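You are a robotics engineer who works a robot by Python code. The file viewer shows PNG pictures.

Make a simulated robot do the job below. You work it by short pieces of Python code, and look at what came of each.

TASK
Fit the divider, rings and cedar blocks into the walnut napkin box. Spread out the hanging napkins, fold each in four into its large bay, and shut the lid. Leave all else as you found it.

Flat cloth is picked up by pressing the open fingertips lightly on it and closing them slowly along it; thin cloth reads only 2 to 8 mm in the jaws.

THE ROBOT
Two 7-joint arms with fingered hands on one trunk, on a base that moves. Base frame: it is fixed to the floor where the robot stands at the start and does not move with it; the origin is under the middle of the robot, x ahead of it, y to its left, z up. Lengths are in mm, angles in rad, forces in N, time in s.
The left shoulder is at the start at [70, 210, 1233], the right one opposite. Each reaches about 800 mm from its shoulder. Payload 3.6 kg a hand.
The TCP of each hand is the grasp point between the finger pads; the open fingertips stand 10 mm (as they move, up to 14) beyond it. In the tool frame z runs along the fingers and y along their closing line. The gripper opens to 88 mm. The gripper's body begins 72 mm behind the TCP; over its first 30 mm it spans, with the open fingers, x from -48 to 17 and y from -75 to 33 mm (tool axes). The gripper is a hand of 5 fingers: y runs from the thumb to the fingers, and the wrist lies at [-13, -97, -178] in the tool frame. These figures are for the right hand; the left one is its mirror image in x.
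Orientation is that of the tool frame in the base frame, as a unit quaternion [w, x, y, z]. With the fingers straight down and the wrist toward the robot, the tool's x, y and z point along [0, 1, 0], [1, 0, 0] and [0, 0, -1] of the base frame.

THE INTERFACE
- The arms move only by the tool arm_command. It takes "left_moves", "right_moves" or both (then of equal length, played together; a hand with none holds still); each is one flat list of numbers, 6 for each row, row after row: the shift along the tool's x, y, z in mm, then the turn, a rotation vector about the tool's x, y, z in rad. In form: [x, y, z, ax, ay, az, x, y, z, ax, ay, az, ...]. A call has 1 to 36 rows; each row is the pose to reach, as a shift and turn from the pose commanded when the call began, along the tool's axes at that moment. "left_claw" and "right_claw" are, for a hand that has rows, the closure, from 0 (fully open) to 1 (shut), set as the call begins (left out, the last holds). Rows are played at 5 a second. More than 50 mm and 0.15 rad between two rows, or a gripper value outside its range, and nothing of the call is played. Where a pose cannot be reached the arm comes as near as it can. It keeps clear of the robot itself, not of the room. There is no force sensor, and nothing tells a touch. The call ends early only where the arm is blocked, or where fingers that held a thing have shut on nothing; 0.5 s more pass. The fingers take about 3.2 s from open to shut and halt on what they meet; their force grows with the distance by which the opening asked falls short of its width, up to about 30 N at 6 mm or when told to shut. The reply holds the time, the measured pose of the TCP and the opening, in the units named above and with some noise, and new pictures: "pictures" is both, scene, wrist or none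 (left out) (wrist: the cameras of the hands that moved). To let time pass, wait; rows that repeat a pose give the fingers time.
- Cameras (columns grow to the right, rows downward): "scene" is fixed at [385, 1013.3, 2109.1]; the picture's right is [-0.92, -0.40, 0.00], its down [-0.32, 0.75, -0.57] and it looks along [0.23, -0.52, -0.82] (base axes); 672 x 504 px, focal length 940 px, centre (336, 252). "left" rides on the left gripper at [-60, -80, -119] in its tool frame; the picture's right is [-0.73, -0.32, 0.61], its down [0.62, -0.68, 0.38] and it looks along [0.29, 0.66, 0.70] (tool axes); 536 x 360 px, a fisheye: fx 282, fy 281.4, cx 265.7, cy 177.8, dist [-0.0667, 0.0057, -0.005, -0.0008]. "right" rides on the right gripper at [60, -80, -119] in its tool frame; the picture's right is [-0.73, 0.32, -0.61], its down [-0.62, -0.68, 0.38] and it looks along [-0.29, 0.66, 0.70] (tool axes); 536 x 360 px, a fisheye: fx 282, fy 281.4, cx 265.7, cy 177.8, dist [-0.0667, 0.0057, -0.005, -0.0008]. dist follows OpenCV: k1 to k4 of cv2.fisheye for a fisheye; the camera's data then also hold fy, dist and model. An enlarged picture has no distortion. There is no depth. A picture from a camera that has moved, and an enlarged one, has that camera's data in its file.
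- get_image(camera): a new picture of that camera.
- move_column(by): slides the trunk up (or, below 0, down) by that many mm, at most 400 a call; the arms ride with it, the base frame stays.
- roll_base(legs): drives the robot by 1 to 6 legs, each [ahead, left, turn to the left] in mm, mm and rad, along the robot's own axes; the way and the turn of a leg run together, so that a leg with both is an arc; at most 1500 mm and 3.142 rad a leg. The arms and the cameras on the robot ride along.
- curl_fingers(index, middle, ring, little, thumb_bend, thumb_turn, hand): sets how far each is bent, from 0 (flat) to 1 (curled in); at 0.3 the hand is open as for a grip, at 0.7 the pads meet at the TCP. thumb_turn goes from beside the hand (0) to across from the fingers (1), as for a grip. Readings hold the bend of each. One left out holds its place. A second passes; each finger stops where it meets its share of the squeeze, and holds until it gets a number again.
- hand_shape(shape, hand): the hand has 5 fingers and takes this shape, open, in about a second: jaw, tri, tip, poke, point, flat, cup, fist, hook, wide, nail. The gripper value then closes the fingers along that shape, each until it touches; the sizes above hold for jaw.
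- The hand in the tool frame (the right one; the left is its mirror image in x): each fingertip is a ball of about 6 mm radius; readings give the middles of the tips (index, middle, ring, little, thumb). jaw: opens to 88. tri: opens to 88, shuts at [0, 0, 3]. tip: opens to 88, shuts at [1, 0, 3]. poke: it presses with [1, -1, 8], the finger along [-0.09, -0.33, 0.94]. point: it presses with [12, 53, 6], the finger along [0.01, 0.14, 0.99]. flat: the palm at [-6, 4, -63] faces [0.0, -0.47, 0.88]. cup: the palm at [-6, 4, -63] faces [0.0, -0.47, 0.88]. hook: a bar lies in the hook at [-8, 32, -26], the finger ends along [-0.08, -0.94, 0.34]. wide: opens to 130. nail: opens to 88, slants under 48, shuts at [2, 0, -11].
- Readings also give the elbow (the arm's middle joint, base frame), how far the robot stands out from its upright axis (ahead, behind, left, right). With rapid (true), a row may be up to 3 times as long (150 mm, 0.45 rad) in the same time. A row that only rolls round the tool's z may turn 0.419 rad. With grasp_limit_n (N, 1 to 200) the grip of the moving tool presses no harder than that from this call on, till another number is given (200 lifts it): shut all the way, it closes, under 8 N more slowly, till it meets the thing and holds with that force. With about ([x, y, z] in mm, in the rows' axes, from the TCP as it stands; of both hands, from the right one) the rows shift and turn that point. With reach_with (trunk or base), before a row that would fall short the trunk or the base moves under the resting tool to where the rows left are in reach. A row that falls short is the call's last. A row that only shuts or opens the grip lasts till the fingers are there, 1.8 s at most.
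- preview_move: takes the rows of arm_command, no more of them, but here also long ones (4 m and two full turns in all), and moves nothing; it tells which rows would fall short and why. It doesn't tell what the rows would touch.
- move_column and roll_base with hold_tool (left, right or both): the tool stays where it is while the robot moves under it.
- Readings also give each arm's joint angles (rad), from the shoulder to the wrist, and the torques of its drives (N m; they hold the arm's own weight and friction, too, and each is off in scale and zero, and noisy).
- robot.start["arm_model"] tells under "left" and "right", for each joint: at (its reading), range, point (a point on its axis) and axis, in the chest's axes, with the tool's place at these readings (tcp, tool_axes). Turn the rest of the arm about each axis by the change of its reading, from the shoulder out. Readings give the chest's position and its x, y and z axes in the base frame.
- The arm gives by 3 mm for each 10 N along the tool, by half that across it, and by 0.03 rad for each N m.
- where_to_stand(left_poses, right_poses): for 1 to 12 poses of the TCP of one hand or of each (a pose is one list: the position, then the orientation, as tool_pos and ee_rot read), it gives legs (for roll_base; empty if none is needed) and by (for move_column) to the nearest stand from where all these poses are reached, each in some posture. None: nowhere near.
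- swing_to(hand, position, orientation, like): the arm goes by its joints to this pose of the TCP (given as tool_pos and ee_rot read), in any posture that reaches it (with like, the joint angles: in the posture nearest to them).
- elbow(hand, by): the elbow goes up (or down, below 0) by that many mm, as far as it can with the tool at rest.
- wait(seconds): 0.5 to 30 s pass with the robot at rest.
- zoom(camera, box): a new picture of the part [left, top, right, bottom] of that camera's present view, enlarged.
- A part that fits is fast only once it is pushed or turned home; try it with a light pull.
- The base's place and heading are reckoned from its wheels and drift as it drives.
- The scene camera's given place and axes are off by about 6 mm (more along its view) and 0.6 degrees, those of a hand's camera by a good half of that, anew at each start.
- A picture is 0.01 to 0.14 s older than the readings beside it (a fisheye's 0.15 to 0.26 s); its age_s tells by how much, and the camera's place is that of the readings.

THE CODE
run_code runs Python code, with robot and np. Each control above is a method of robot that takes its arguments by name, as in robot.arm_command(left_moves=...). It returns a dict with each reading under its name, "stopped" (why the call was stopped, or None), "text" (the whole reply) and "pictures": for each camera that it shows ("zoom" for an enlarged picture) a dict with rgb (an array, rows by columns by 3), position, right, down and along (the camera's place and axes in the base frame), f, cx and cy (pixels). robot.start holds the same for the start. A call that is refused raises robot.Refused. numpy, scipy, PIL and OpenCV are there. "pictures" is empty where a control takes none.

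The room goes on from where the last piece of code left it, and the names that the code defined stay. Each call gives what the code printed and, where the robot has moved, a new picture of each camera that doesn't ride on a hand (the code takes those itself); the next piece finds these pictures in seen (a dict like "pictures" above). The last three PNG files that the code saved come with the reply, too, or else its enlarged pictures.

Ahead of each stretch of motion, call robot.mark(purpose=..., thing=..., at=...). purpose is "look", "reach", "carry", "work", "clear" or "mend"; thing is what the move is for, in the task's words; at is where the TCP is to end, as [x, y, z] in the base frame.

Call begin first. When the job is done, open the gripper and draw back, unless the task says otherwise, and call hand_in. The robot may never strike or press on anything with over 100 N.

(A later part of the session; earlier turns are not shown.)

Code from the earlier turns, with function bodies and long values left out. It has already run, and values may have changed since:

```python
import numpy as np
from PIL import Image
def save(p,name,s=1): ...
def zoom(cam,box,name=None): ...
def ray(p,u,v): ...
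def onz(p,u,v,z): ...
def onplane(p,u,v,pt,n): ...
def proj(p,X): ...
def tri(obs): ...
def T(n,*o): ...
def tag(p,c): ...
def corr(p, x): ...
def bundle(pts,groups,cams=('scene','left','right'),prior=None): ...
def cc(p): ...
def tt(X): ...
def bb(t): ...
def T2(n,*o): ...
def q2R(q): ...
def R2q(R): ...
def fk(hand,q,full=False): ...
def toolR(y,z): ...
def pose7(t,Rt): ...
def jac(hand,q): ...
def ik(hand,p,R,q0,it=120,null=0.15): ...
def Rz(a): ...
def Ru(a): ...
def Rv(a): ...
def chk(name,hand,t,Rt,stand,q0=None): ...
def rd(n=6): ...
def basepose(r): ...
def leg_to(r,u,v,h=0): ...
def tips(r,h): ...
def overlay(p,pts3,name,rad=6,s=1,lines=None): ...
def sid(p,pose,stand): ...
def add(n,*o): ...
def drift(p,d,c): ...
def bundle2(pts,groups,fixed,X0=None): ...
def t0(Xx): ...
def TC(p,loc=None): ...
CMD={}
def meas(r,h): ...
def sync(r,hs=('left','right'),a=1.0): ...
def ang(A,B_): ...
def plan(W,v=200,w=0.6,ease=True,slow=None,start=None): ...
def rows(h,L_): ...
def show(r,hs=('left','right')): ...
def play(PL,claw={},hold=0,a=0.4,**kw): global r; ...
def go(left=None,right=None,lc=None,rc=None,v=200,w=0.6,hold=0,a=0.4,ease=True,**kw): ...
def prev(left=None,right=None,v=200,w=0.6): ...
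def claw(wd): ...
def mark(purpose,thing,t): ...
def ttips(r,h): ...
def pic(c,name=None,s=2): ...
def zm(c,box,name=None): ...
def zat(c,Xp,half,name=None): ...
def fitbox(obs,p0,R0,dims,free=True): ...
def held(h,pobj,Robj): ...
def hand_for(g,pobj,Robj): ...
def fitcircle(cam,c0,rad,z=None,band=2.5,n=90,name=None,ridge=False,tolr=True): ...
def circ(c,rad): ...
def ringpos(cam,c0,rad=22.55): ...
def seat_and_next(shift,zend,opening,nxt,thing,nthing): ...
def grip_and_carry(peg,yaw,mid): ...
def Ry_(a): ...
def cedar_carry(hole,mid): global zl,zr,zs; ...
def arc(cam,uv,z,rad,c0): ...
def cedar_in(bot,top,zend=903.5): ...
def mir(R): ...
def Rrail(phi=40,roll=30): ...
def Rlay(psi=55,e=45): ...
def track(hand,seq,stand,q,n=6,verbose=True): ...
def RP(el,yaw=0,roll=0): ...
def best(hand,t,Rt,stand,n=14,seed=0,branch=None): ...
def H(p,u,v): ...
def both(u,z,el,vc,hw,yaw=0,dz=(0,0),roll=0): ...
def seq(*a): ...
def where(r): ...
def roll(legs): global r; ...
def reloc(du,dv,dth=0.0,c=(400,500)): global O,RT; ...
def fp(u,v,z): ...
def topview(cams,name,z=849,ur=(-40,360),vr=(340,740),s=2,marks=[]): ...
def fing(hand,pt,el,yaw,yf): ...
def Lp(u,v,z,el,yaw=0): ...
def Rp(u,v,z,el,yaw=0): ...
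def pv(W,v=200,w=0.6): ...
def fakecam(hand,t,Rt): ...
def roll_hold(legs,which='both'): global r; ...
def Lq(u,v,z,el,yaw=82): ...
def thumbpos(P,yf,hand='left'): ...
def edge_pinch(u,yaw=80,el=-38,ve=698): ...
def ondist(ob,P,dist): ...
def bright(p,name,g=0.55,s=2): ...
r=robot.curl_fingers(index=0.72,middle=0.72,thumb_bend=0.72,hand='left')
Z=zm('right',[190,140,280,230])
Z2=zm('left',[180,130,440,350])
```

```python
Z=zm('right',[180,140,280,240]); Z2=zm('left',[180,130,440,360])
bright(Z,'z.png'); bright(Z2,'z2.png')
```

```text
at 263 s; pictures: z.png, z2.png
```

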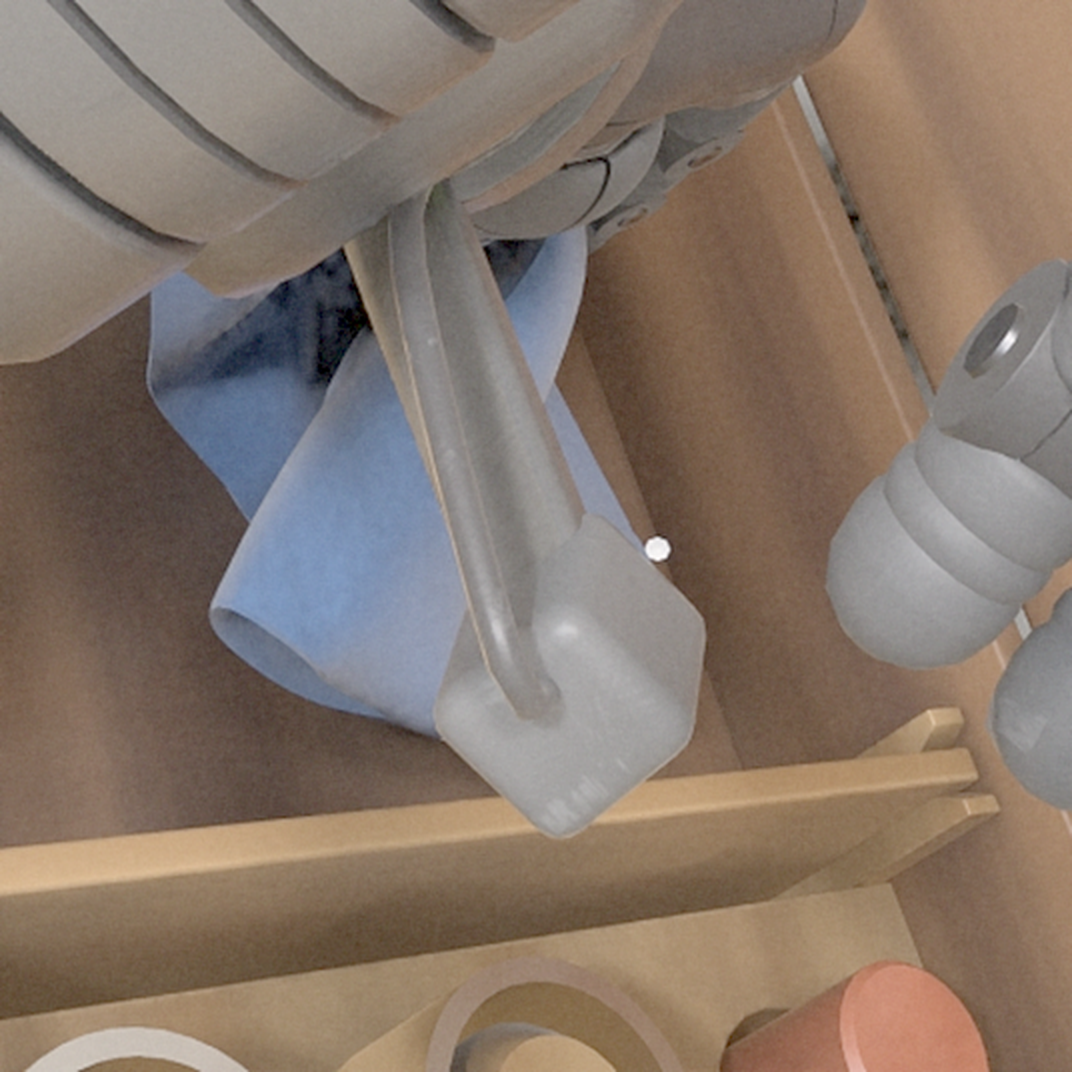

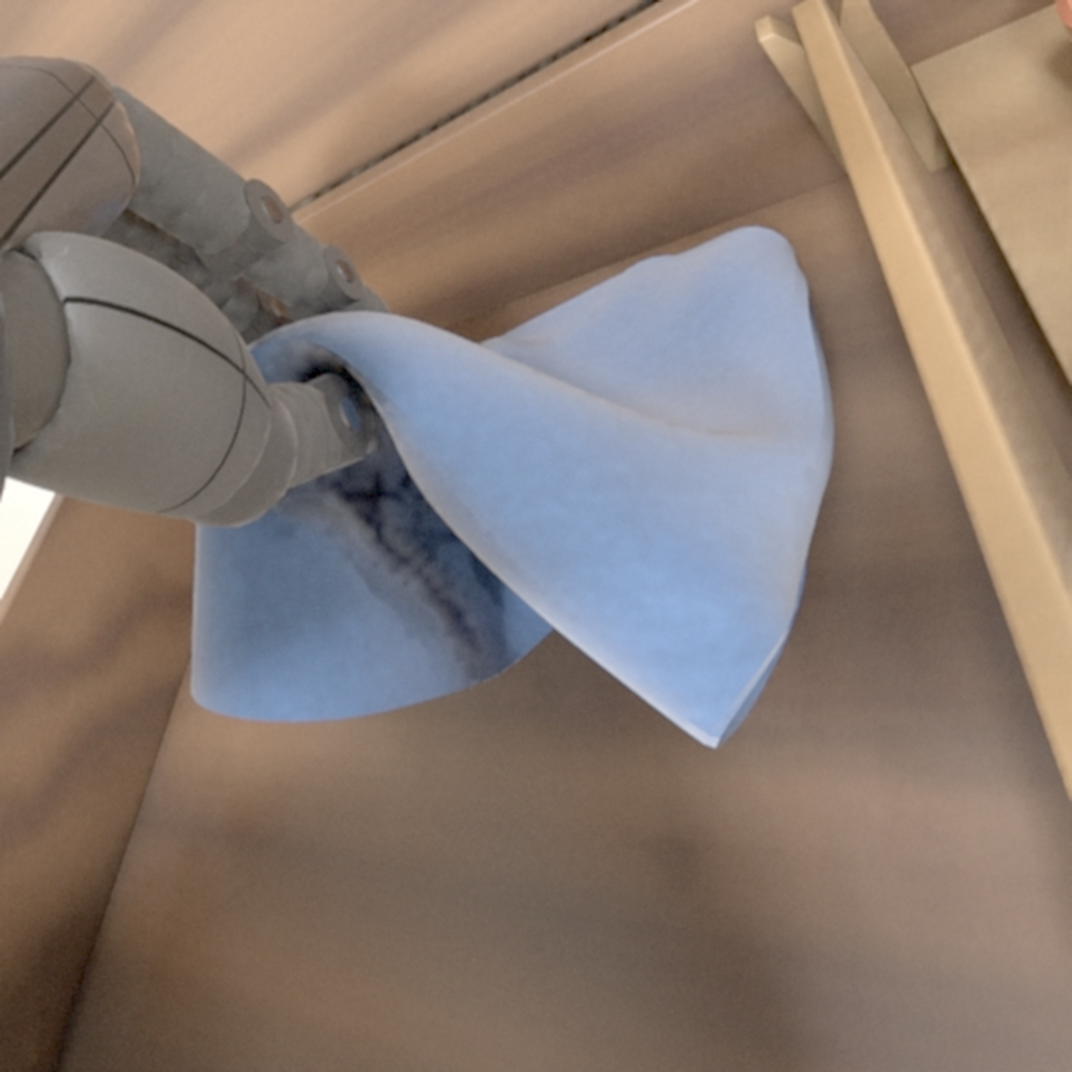

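```python
We=[Lq(472,547,965,-66,-22),Lq(498,552,1005,-64,-14),Lq(508,552,1028,-62,-8)]
r=go(left=We,v=60,w=0.4)
print(r['left_bend'],r['left_fingertips'],r['left_gripper_width'])
Z=zat('right',[500,550,945],58); Z2=zm('left',[160,130,440,360])
bright(Z,'z.png'); bright(Z2,'z2.png')
```

```text
t 265.6 stopped: None chest z 1234.2
  left [ 507.9  552.6 1027.9] off [-0.1  0.6 -0.1] [-0.1  0.2  0. ] w 0.0 q [1.32, 0.1, -1.44, 1.04, 0.2, -1.1, 1.39]
[0.71, 0.71, 0.69, 0.7, 0.7, 1.0] [[-4.9, 6.2, 2.8], [9.0, 4.7, 2.8], [22.9, 7.4, 0.2], [36.6, 9.5, -9.9], [3.0, -5.8, 2.7]] 0.0
at 266 s; pictures: scene, z.png, z2.png
```

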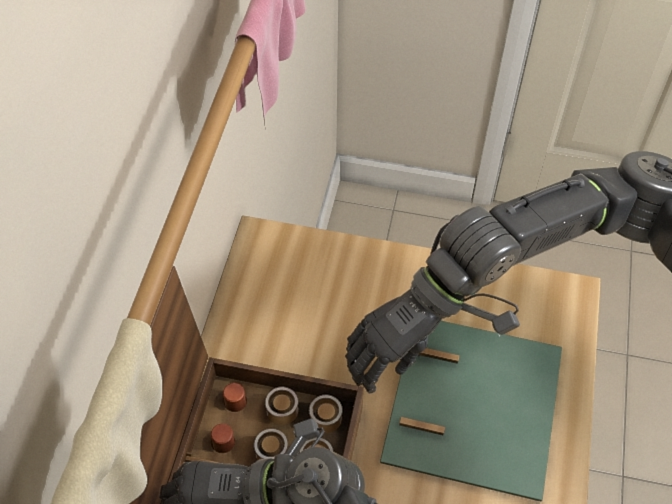

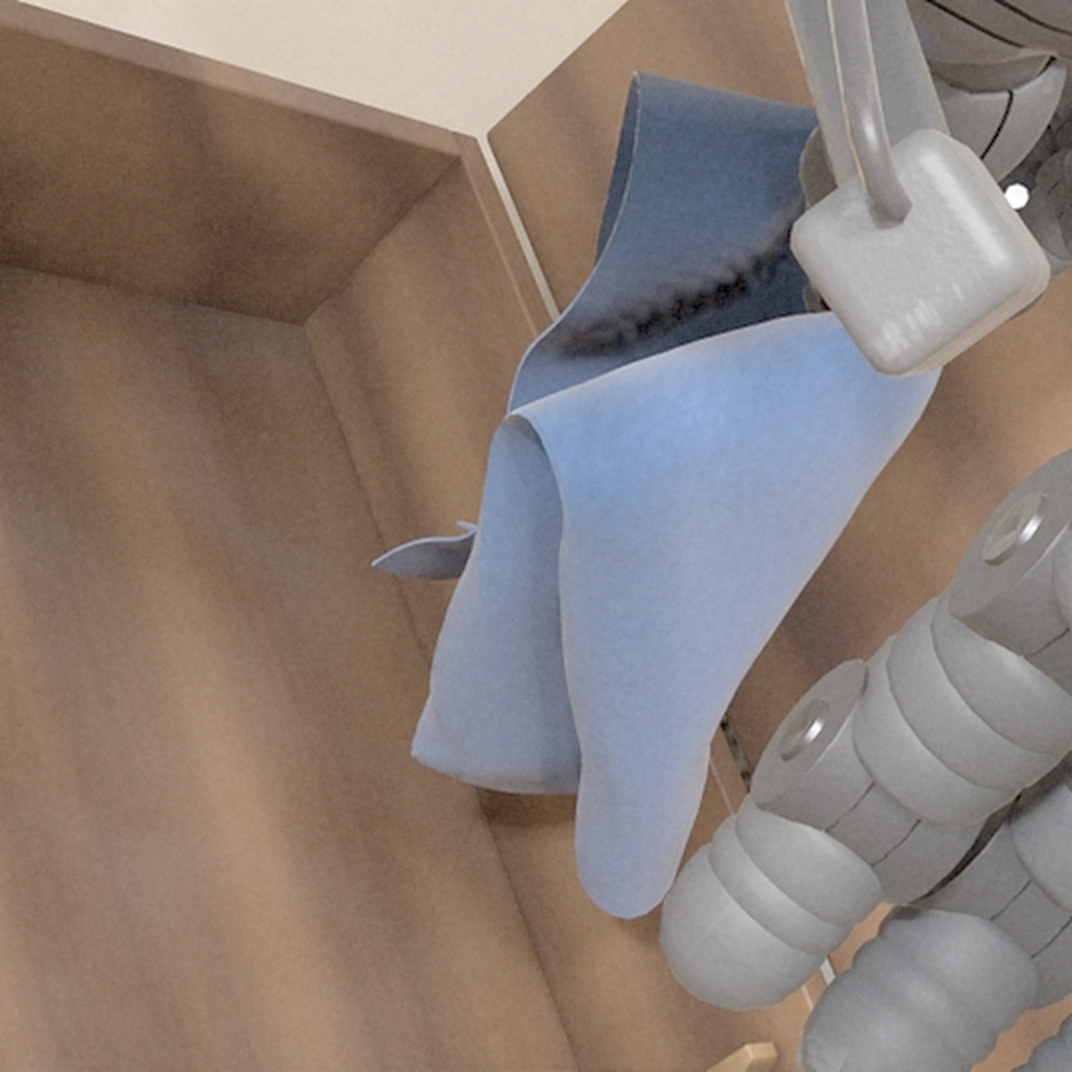

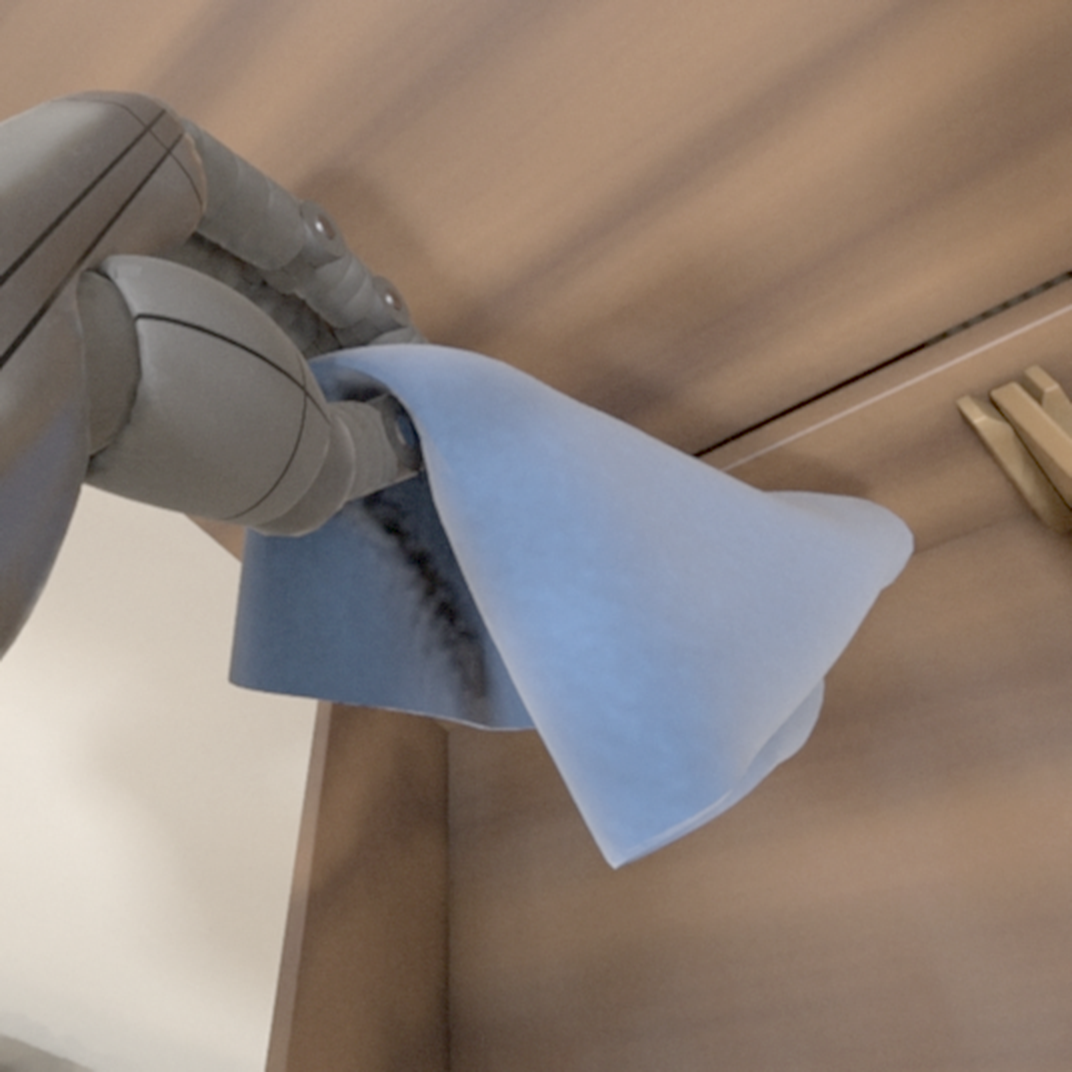

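```python
print('fold near',tri([H(Z,510,413),H(Z2,616,866)]))
print('fold far',tri([H(Z,636,72),H(Z2,230,682)]))
print('tube end',tri([H(Z,630,915),H(Z2,912,545)]))
for el,yw in [(-88,0),(-80,0),(-72,0),(-80,-10),(-72,-10),(-80,10)]:
    Wf=[Lq(390,548,1020,-66,yw),Lq(388,548,998,-70,yw),Lq(412,546,962,el,yw),Lq(458,545,912,el,yw),Lq(503,545,882,el,yw)]
    print(el,yw,pv({'left':Wf},v=100))
```

```text
fold near (array([438.5, 536.1, 997.7]), [0.5, 0.5])
fold far (array([ 459.1,  581.4, 1029.8]), [0.3, 0.3])
tube end (array([521.5, 495.1, 911.1]), [1.7, 1.7])
-88 0 (20, ['left hand would fall short: row 18, 19, 20 (row 18: the arm is stretched; short by 6.0 mm and 0.0 rad; the last pose is in reach with the trunk moved by -100.0 mm; with r'])
-80 0 (18, ['every row is in reach'])
-72 0 (18, ['every row is in reach'])
-80 -10 (18, ['left hand would fall short: row 17, 18 (row 17: the arm is stretched; short by 7.0 mm and 0.0 rad; the last pose is in reach with the trunk moved by -50.0 mm; with reach_'])
-72 -10 (18, ['every row is in reach'])
-80 10 (18, ['every row is in reach'])
at 266 s; pictures: scene
```

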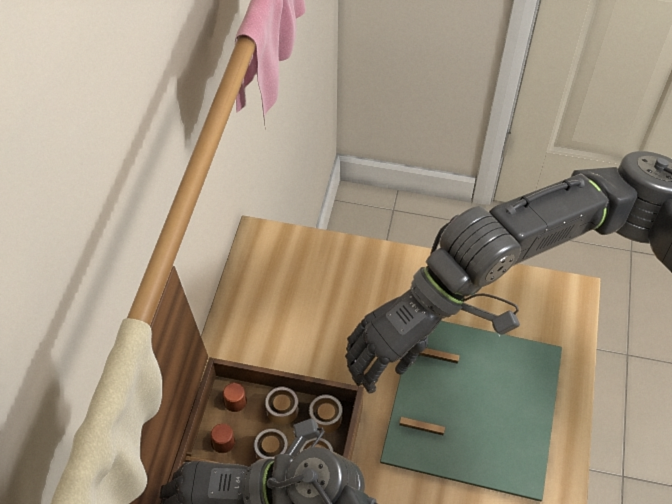

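```python
Wf=[Lq(430,552,1030,-65,-6),Lq(385,550,1018,-70,-4),Lq(386,550,996,-74,-3),Lq(412,549,963,-78,-2),Lq(458,548,918,-79,-1),Lq(500,547,888,-79,0)]
mark('carry','blue napkin',Wf[-1][0])
r=go(left=Wf,v=[110,80,60,70,70,60],w=0.4)
print(r['left_bend'],r['left_fingertips'],r['left_gripper_width'])
Z=zat('right',[450,545,880],58); Z2=zm('left',[200,120,470,360]); Lc=pic('left')
bright(Z,'z.png'); bright(Lc,'z2.png')
```

```text
t 271.5 stopped: None chest z 1234.7
  left [500.5 547.1 887.7] off [ 0.5  0.1 -0.3] [-0.1 -0.2 -0.2] w 0.0 q [1.22, -0.1, -1.56, 0.5, 0.61, -0.69, 1.06]
[0.71, 0.71, 0.7, 0.7, 0.7, 1.0] [[-5.3, 5.8, 2.3], [9.0, 4.7, 2.8], [22.9, 7.4, 0.2], [36.6, 9.5, -9.9], [3.0, -6.6, 1.4]] 0.0
at 272 s; pictures: scene, z.png, z2.png
```

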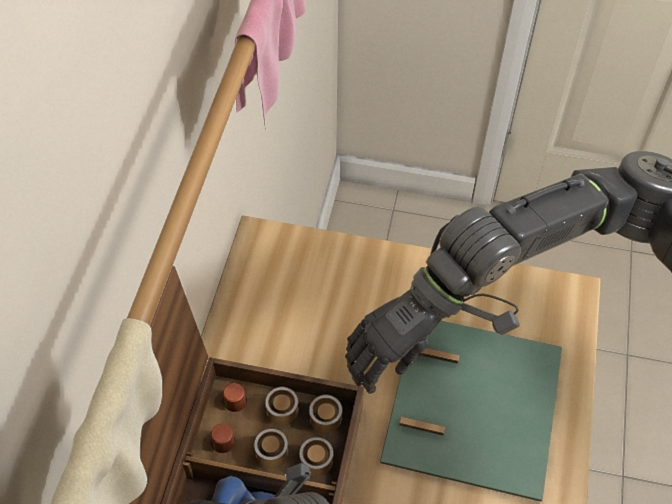

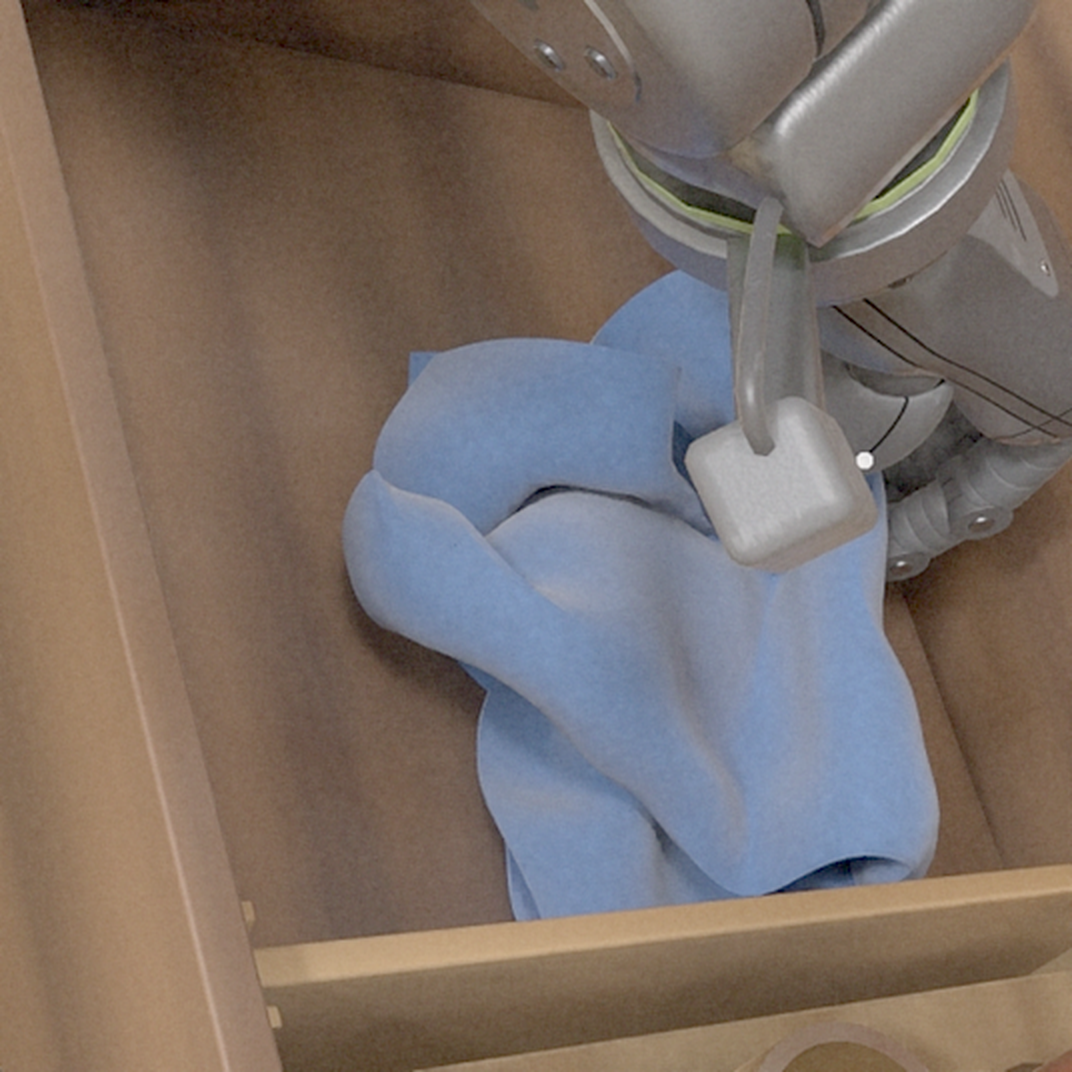

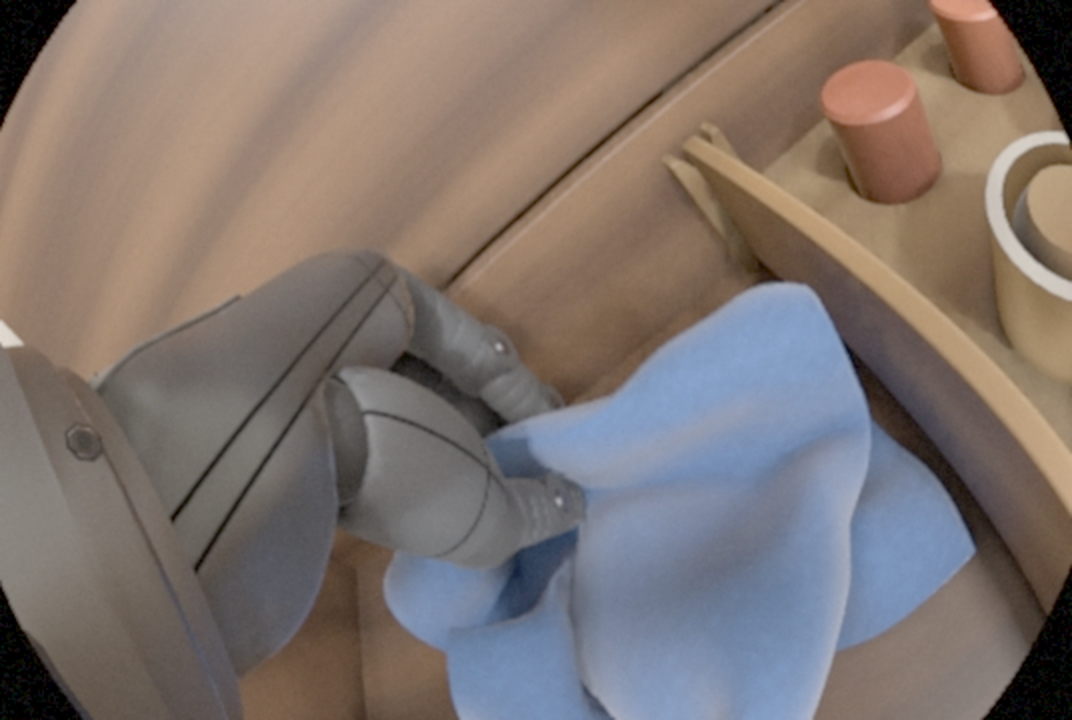

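```python
Wg=[Lq(501,547,888,-79,0),Lq(502,547,892,-79,0),Lq(500,552,935,-78,4),Lq(485,590,985,-78,25)]
mark('clear','blue napkin',Wg[-1][0])
r=go(left=Wg,lc=claw(28),v=[2,10,70,110],w=0.6)
print(r['left_bend'],r['left_fingertips'],r['left_gripper_width'])
Z=zat('right',[450,545,880],55); Lc=pic('left'); S=zat('scene',[450,520,870],70)
bright(Z,'z.png'); bright(Lc,'z2.png'); 
topview([Z,Lc],'tv.png',z=865,ur=(330,570),vr=(440,700),s=2.5)
```

```text
t 275.8 stopped: None chest z 1233.6
  left [484.6 589.5 985.2] off [-0.4 -0.5  0.2] [ 0.2  0.1 -0.1] w 25.3 q [1.37, 0.33, -1.52, 1.07, 1.04, -0.67, 0.49]
[0.57, 0.58, 0.57, 0.57, 0.59, 1.0] [[-4.4, 20.2, 4.4], [9.3, 20.6, 3.3], [23.6, 19.9, 0.0], [36.3, 21.5, -9.8], [-0.2, -21.1, 2.4]] 25.3
at 276 s; pictures: scene, z.png, z2.png, tv.png
```

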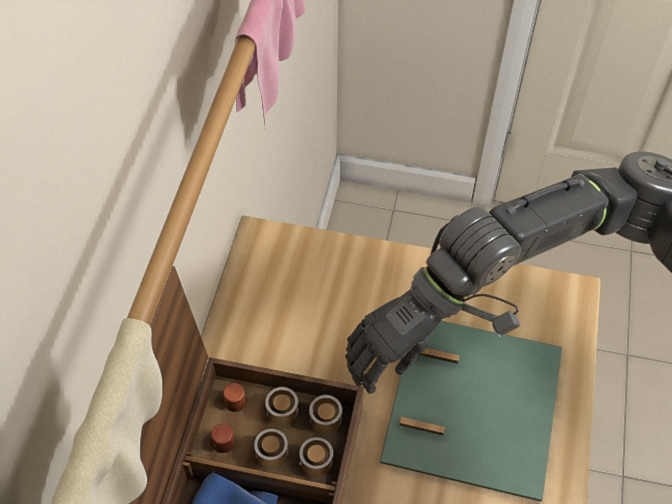

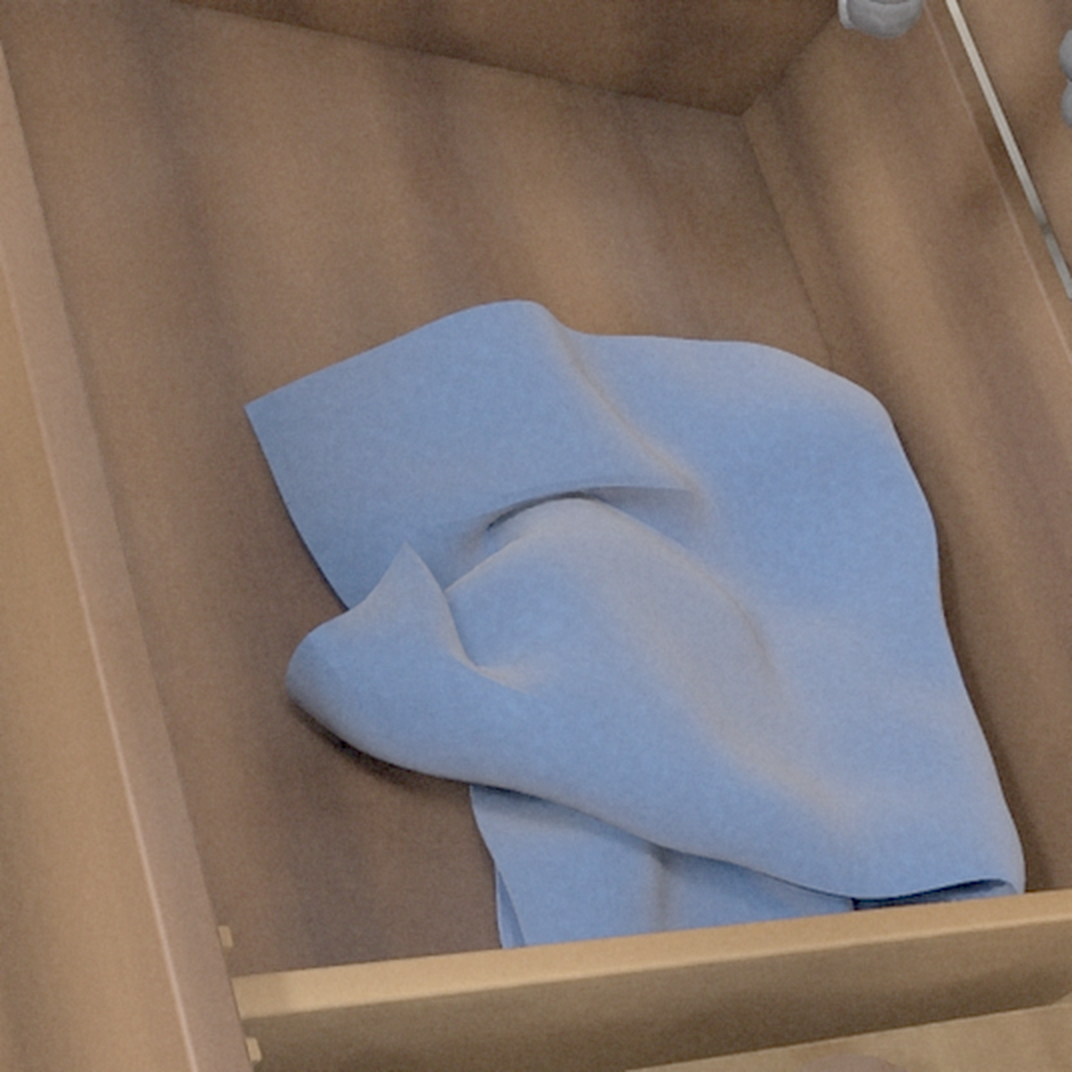

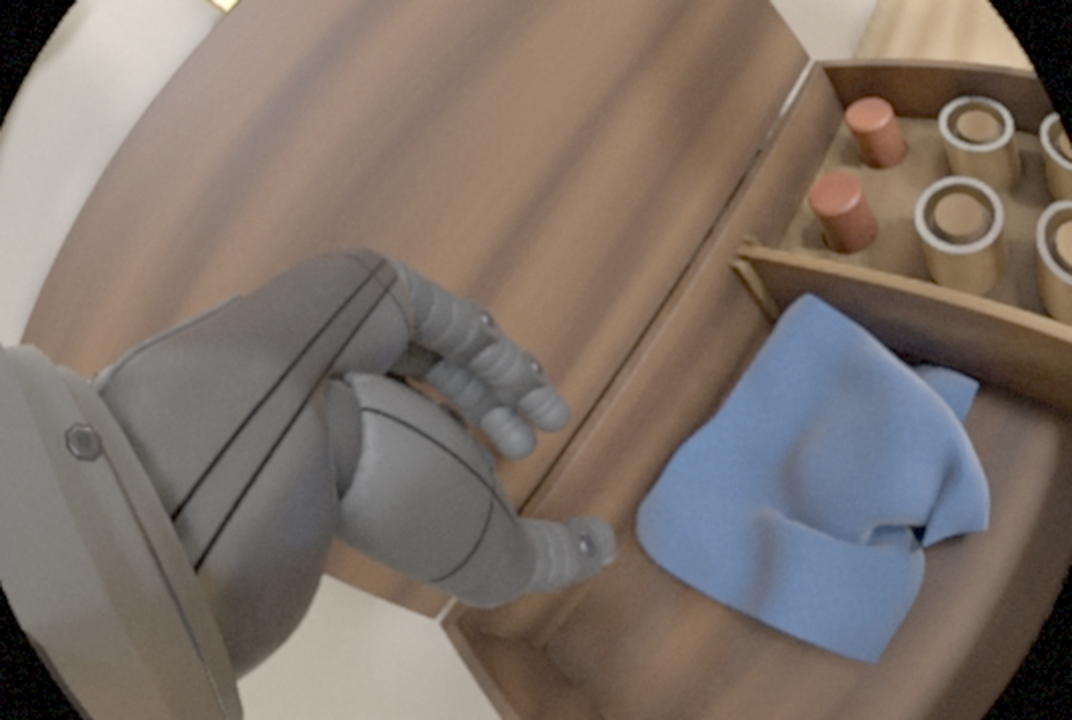

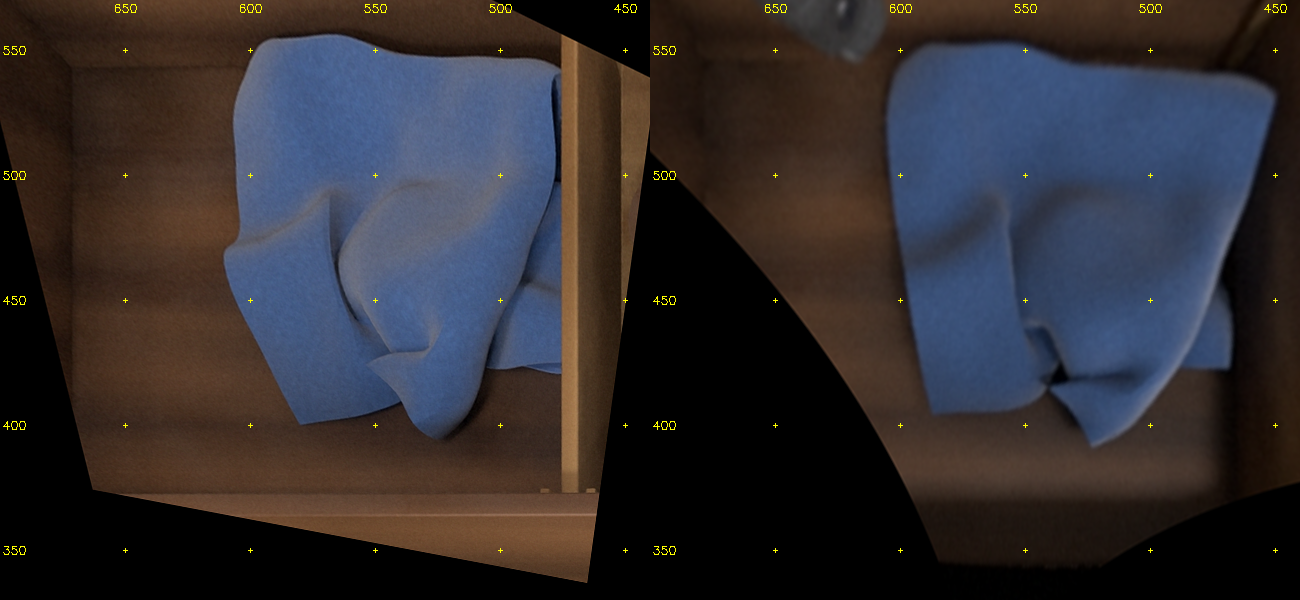

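```python
Z2=zm('left',[300,130,510,340]); bright(Z2,'z2.png')
print(tri([H(Z,245,408),H(Lc,873,660)]))
print(tri([H(Z,407,543),H(Lc,922,548)]))
print(tri([H(Z,1022,885),H(Lc,808,294)]))
print(tri([H(Z,690,488),H(Lc,770,515)]))
S=zm('scene',[180,440,300,504]); Image.fromarray(np.asarray(S['rgb']).astype(np.uint8)).save('s.png')
```

```text
(array([407.7, 587.1, 853.9]), [0.4, 0.4])
(array([412.3, 543.6, 881.7]), [0.5, 0.5])
(array([511.9, 466.7, 893.9]), [0.3, 0.3])
(array([480.3, 560.4, 878. ]), [0.0, 0.0])
at 276 s; pictures: z2.png, s.png
```

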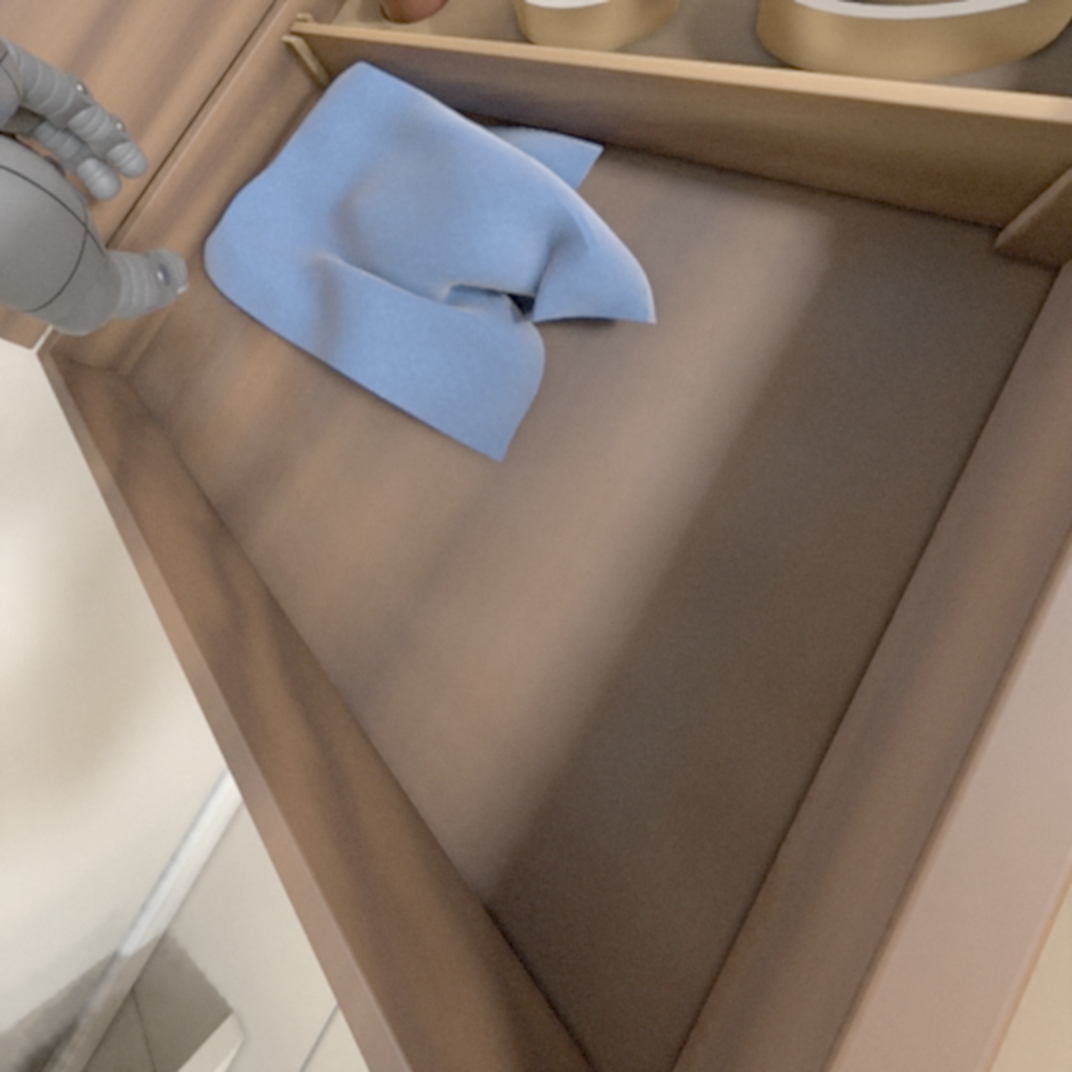

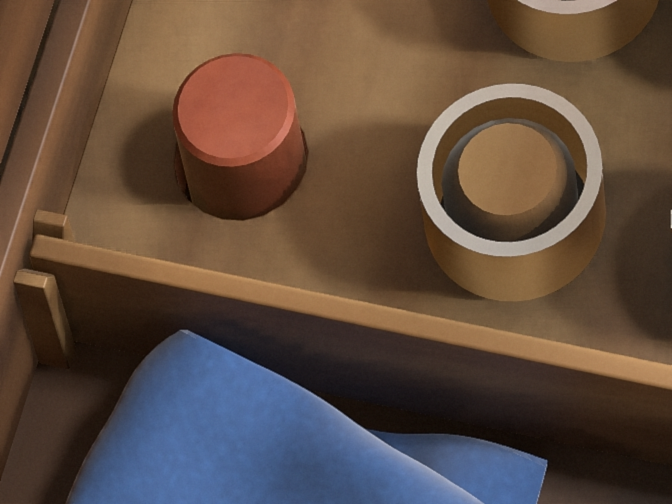

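```python
print('floor corner',tri([H(Z,745,113),H(Z2,128,372)]))
print('far corner',tri([H(Z,245,408),H(Z2,501,461)]))
print('bottom near corner',tri([(S,546,461),H(Z2,603,146)]))
print('tube tip',tri([H(Z,407,543),H(Z2,533,322)]))
print('tube end',[onz(*H(Z2,655,322),z) for z in (856,866,876)],[onz(*H(Z,288,680),z) for z in (856,866,876)])
print('divider top',[onz(*H(Z2,700,75),z) for z in (906,)],onz(*H(Z,600,930),906))
```

```text
floor corner (array([551.4, 678.8, 858.8]), [0.0, 0.0])
far corner (array([406.7, 587.2, 854.5]), [0.4, 0.4])
bottom near corner (array([418.6, 474.5, 879.8]), [1.6, 1.6])
tube tip (array([412.3, 543.6, 881.7]), [0.5, 0.5])
tube end [array([392.7, 521. , 856. ]), array([391.8, 523.5, 866. ]), array([390.9, 526. , 876. ])] [array([400.6, 531. , 856. ]), array([394.4, 525.8, 866. ]), array([388.2, 520.5, 876. ])]
divider top [array([403.8, 458.9, 906. ])] [409.5 461.7 906. ]
at 276 s; pictures: none, as the robot has not moved
```

```python
Wh=[Lq(440,545,960,-88,10),Lq(409,517,905,-92,0),Lq(408,516,872,-92,0)]
print(pv({'left':Wh+[Lq(408,516,864,-92,0),Lq(403,478,864,-92,0)]}))
mark('mend','blue napkin',[403,478,864])
r=robot.hand_shape(shape='poke',hand='left'); print(r['left_fingertips'])
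r=go(left=Wh,v=[120,100,50],w=0.6)
print(ttips(r,'left'))
Z=zat('right',[430,520,880],45); Z2=zm('left',[200,120,470,360])
bright(Z,'z.png',s=1); bright(Z2,'z2.png',s=1)
```

```text
(9, ['every row is in reach'])
[[-1.7, 5.2, 4.6], [6.8, -3.0, -34.7], [20.6, -6.0, -42.4], [32.9, -6.9, -44.1], [-7.5, -0.2, -33.3]]
t 280.4 stopped: None chest z 1234.5
  left [408.4 515.3 871.7] off [ 0.4 -0.7 -0.3] [ 0.2 -0.2 -0.1] w 0.0 q [1.23, 0.04, -1.62, 0.97, 0.74, -1.03, 1.19]
[[409.4 513.1 869.3]
 [406.8 522.3 911.3]
 [403.8 536.4 918.2]
 [403.  546.3 924.2]
 [407.7 510.9 906.6]]
at 280 s; pictures: scene, z.png, z2.png
```

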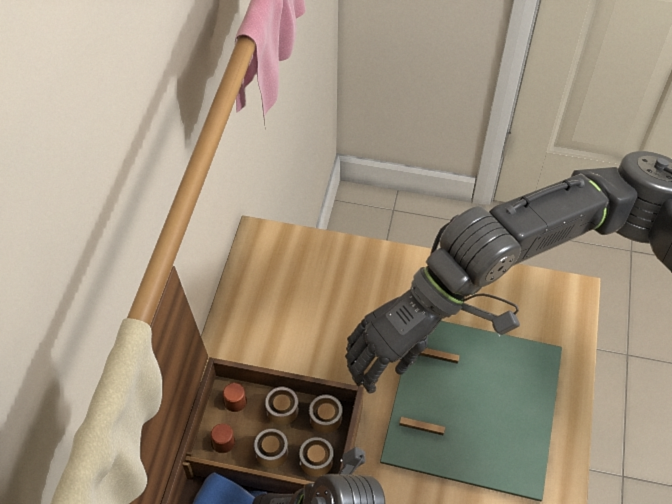

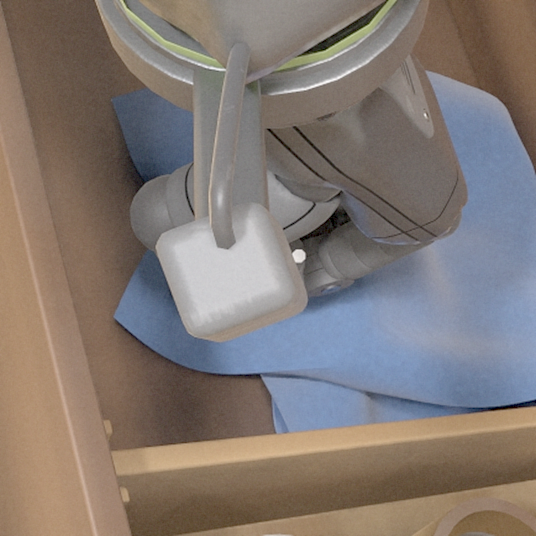

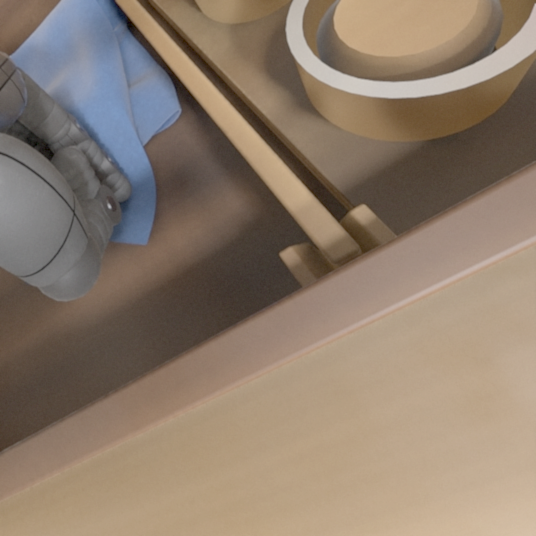

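```python
R0=mir(RP(-92,0))
Wi=[([408,516,864.2],R0),([407.5,511,864],Ru(-2)@R0),([403,478,864.2],Ru(-11)@R0)]
r=go(left=Wi,v=[20,25,40],w=0.4)
print(ttips(r,'left'))
Z=zat('right',[450,530,880],55); Z2=zm('left',[200,60,470,330])
bright(Z,'z.png',s=2); bright(Z2,'z2.png',s=1)
```

```text
t 283.0 stopped: None chest z 1234.5
  left [403.1 478.7 865.5] off [0.1 0.7 1.3] [ 0.  -0.2  0.2] w 0.0 q [1.17, 0.04, -1.55, 0.96, 0.72, -0.89, 1.25]
[[402.  475.5 864. ]
 [401.5 493.2 903. ]
 [398.4 508.4 907.1]
 [397.5 519.3 911. ]
 [401.3 480.6 900.5]]
at 283 s; pictures: scene, z.png, z2.png
```

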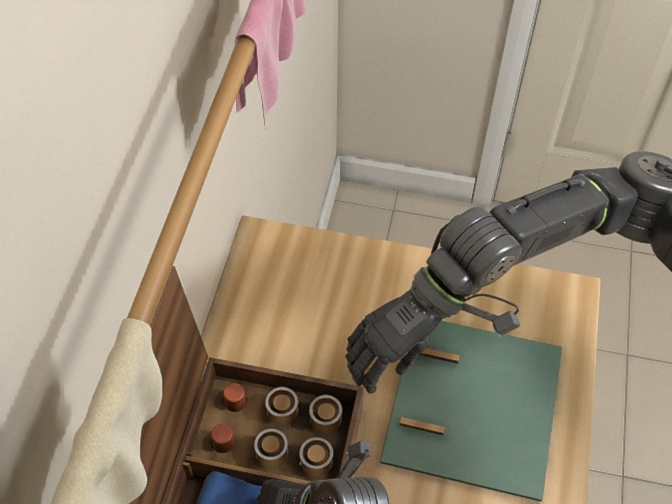

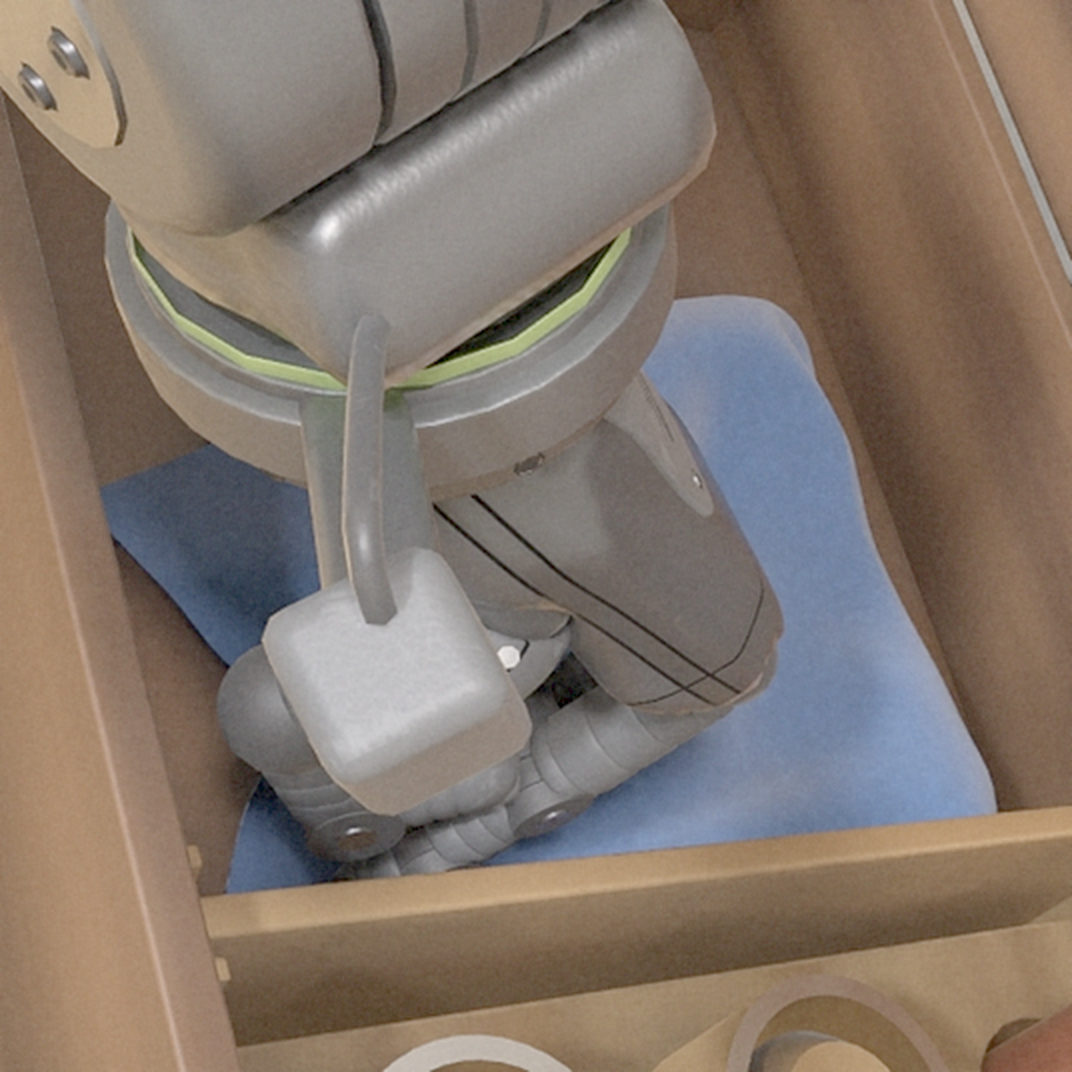

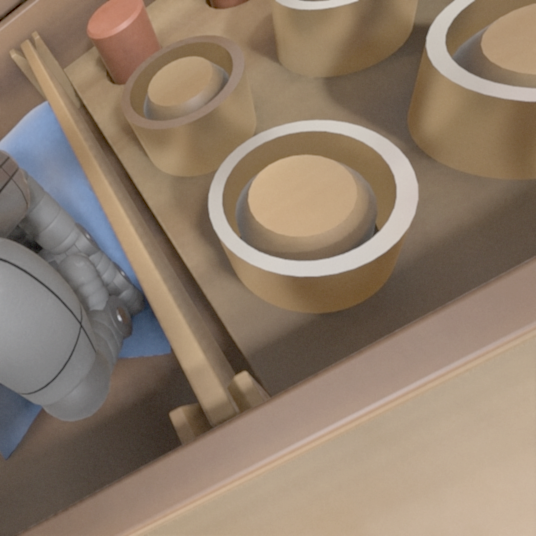

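```python
Wj=[([403,480,885],Ru(-10)@R0),Lq(420,520,940,-86,8),Lq(470,595,990,-78,25)]
mark('clear','blue napkin',Wj[-1][0])
r=go(left=Wj,v=[50,110,140],w=0.6)
Z=zat('right',[450,545,880],55); Z2=zm('left',[290,130,520,360])
bright(Z,'z.png'); bright(Z2,'z2.png'); 
topview([Z,Z2],'tv.png',z=865,ur=(330,570),vr=(440,700),s=2.5)
```

```text
t 286.0 stopped: None chest z 1234.2
  left [470.4 595.3 989.3] off [ 0.4  0.3 -0.7] [ 0.  -0.1 -0.1] w 0.0 q [1.4, 0.39, -1.58, 1.18, 1.0, -0.67, 0.6]
at 286 s; pictures: scene, z.png, z2.png, tv.png
```

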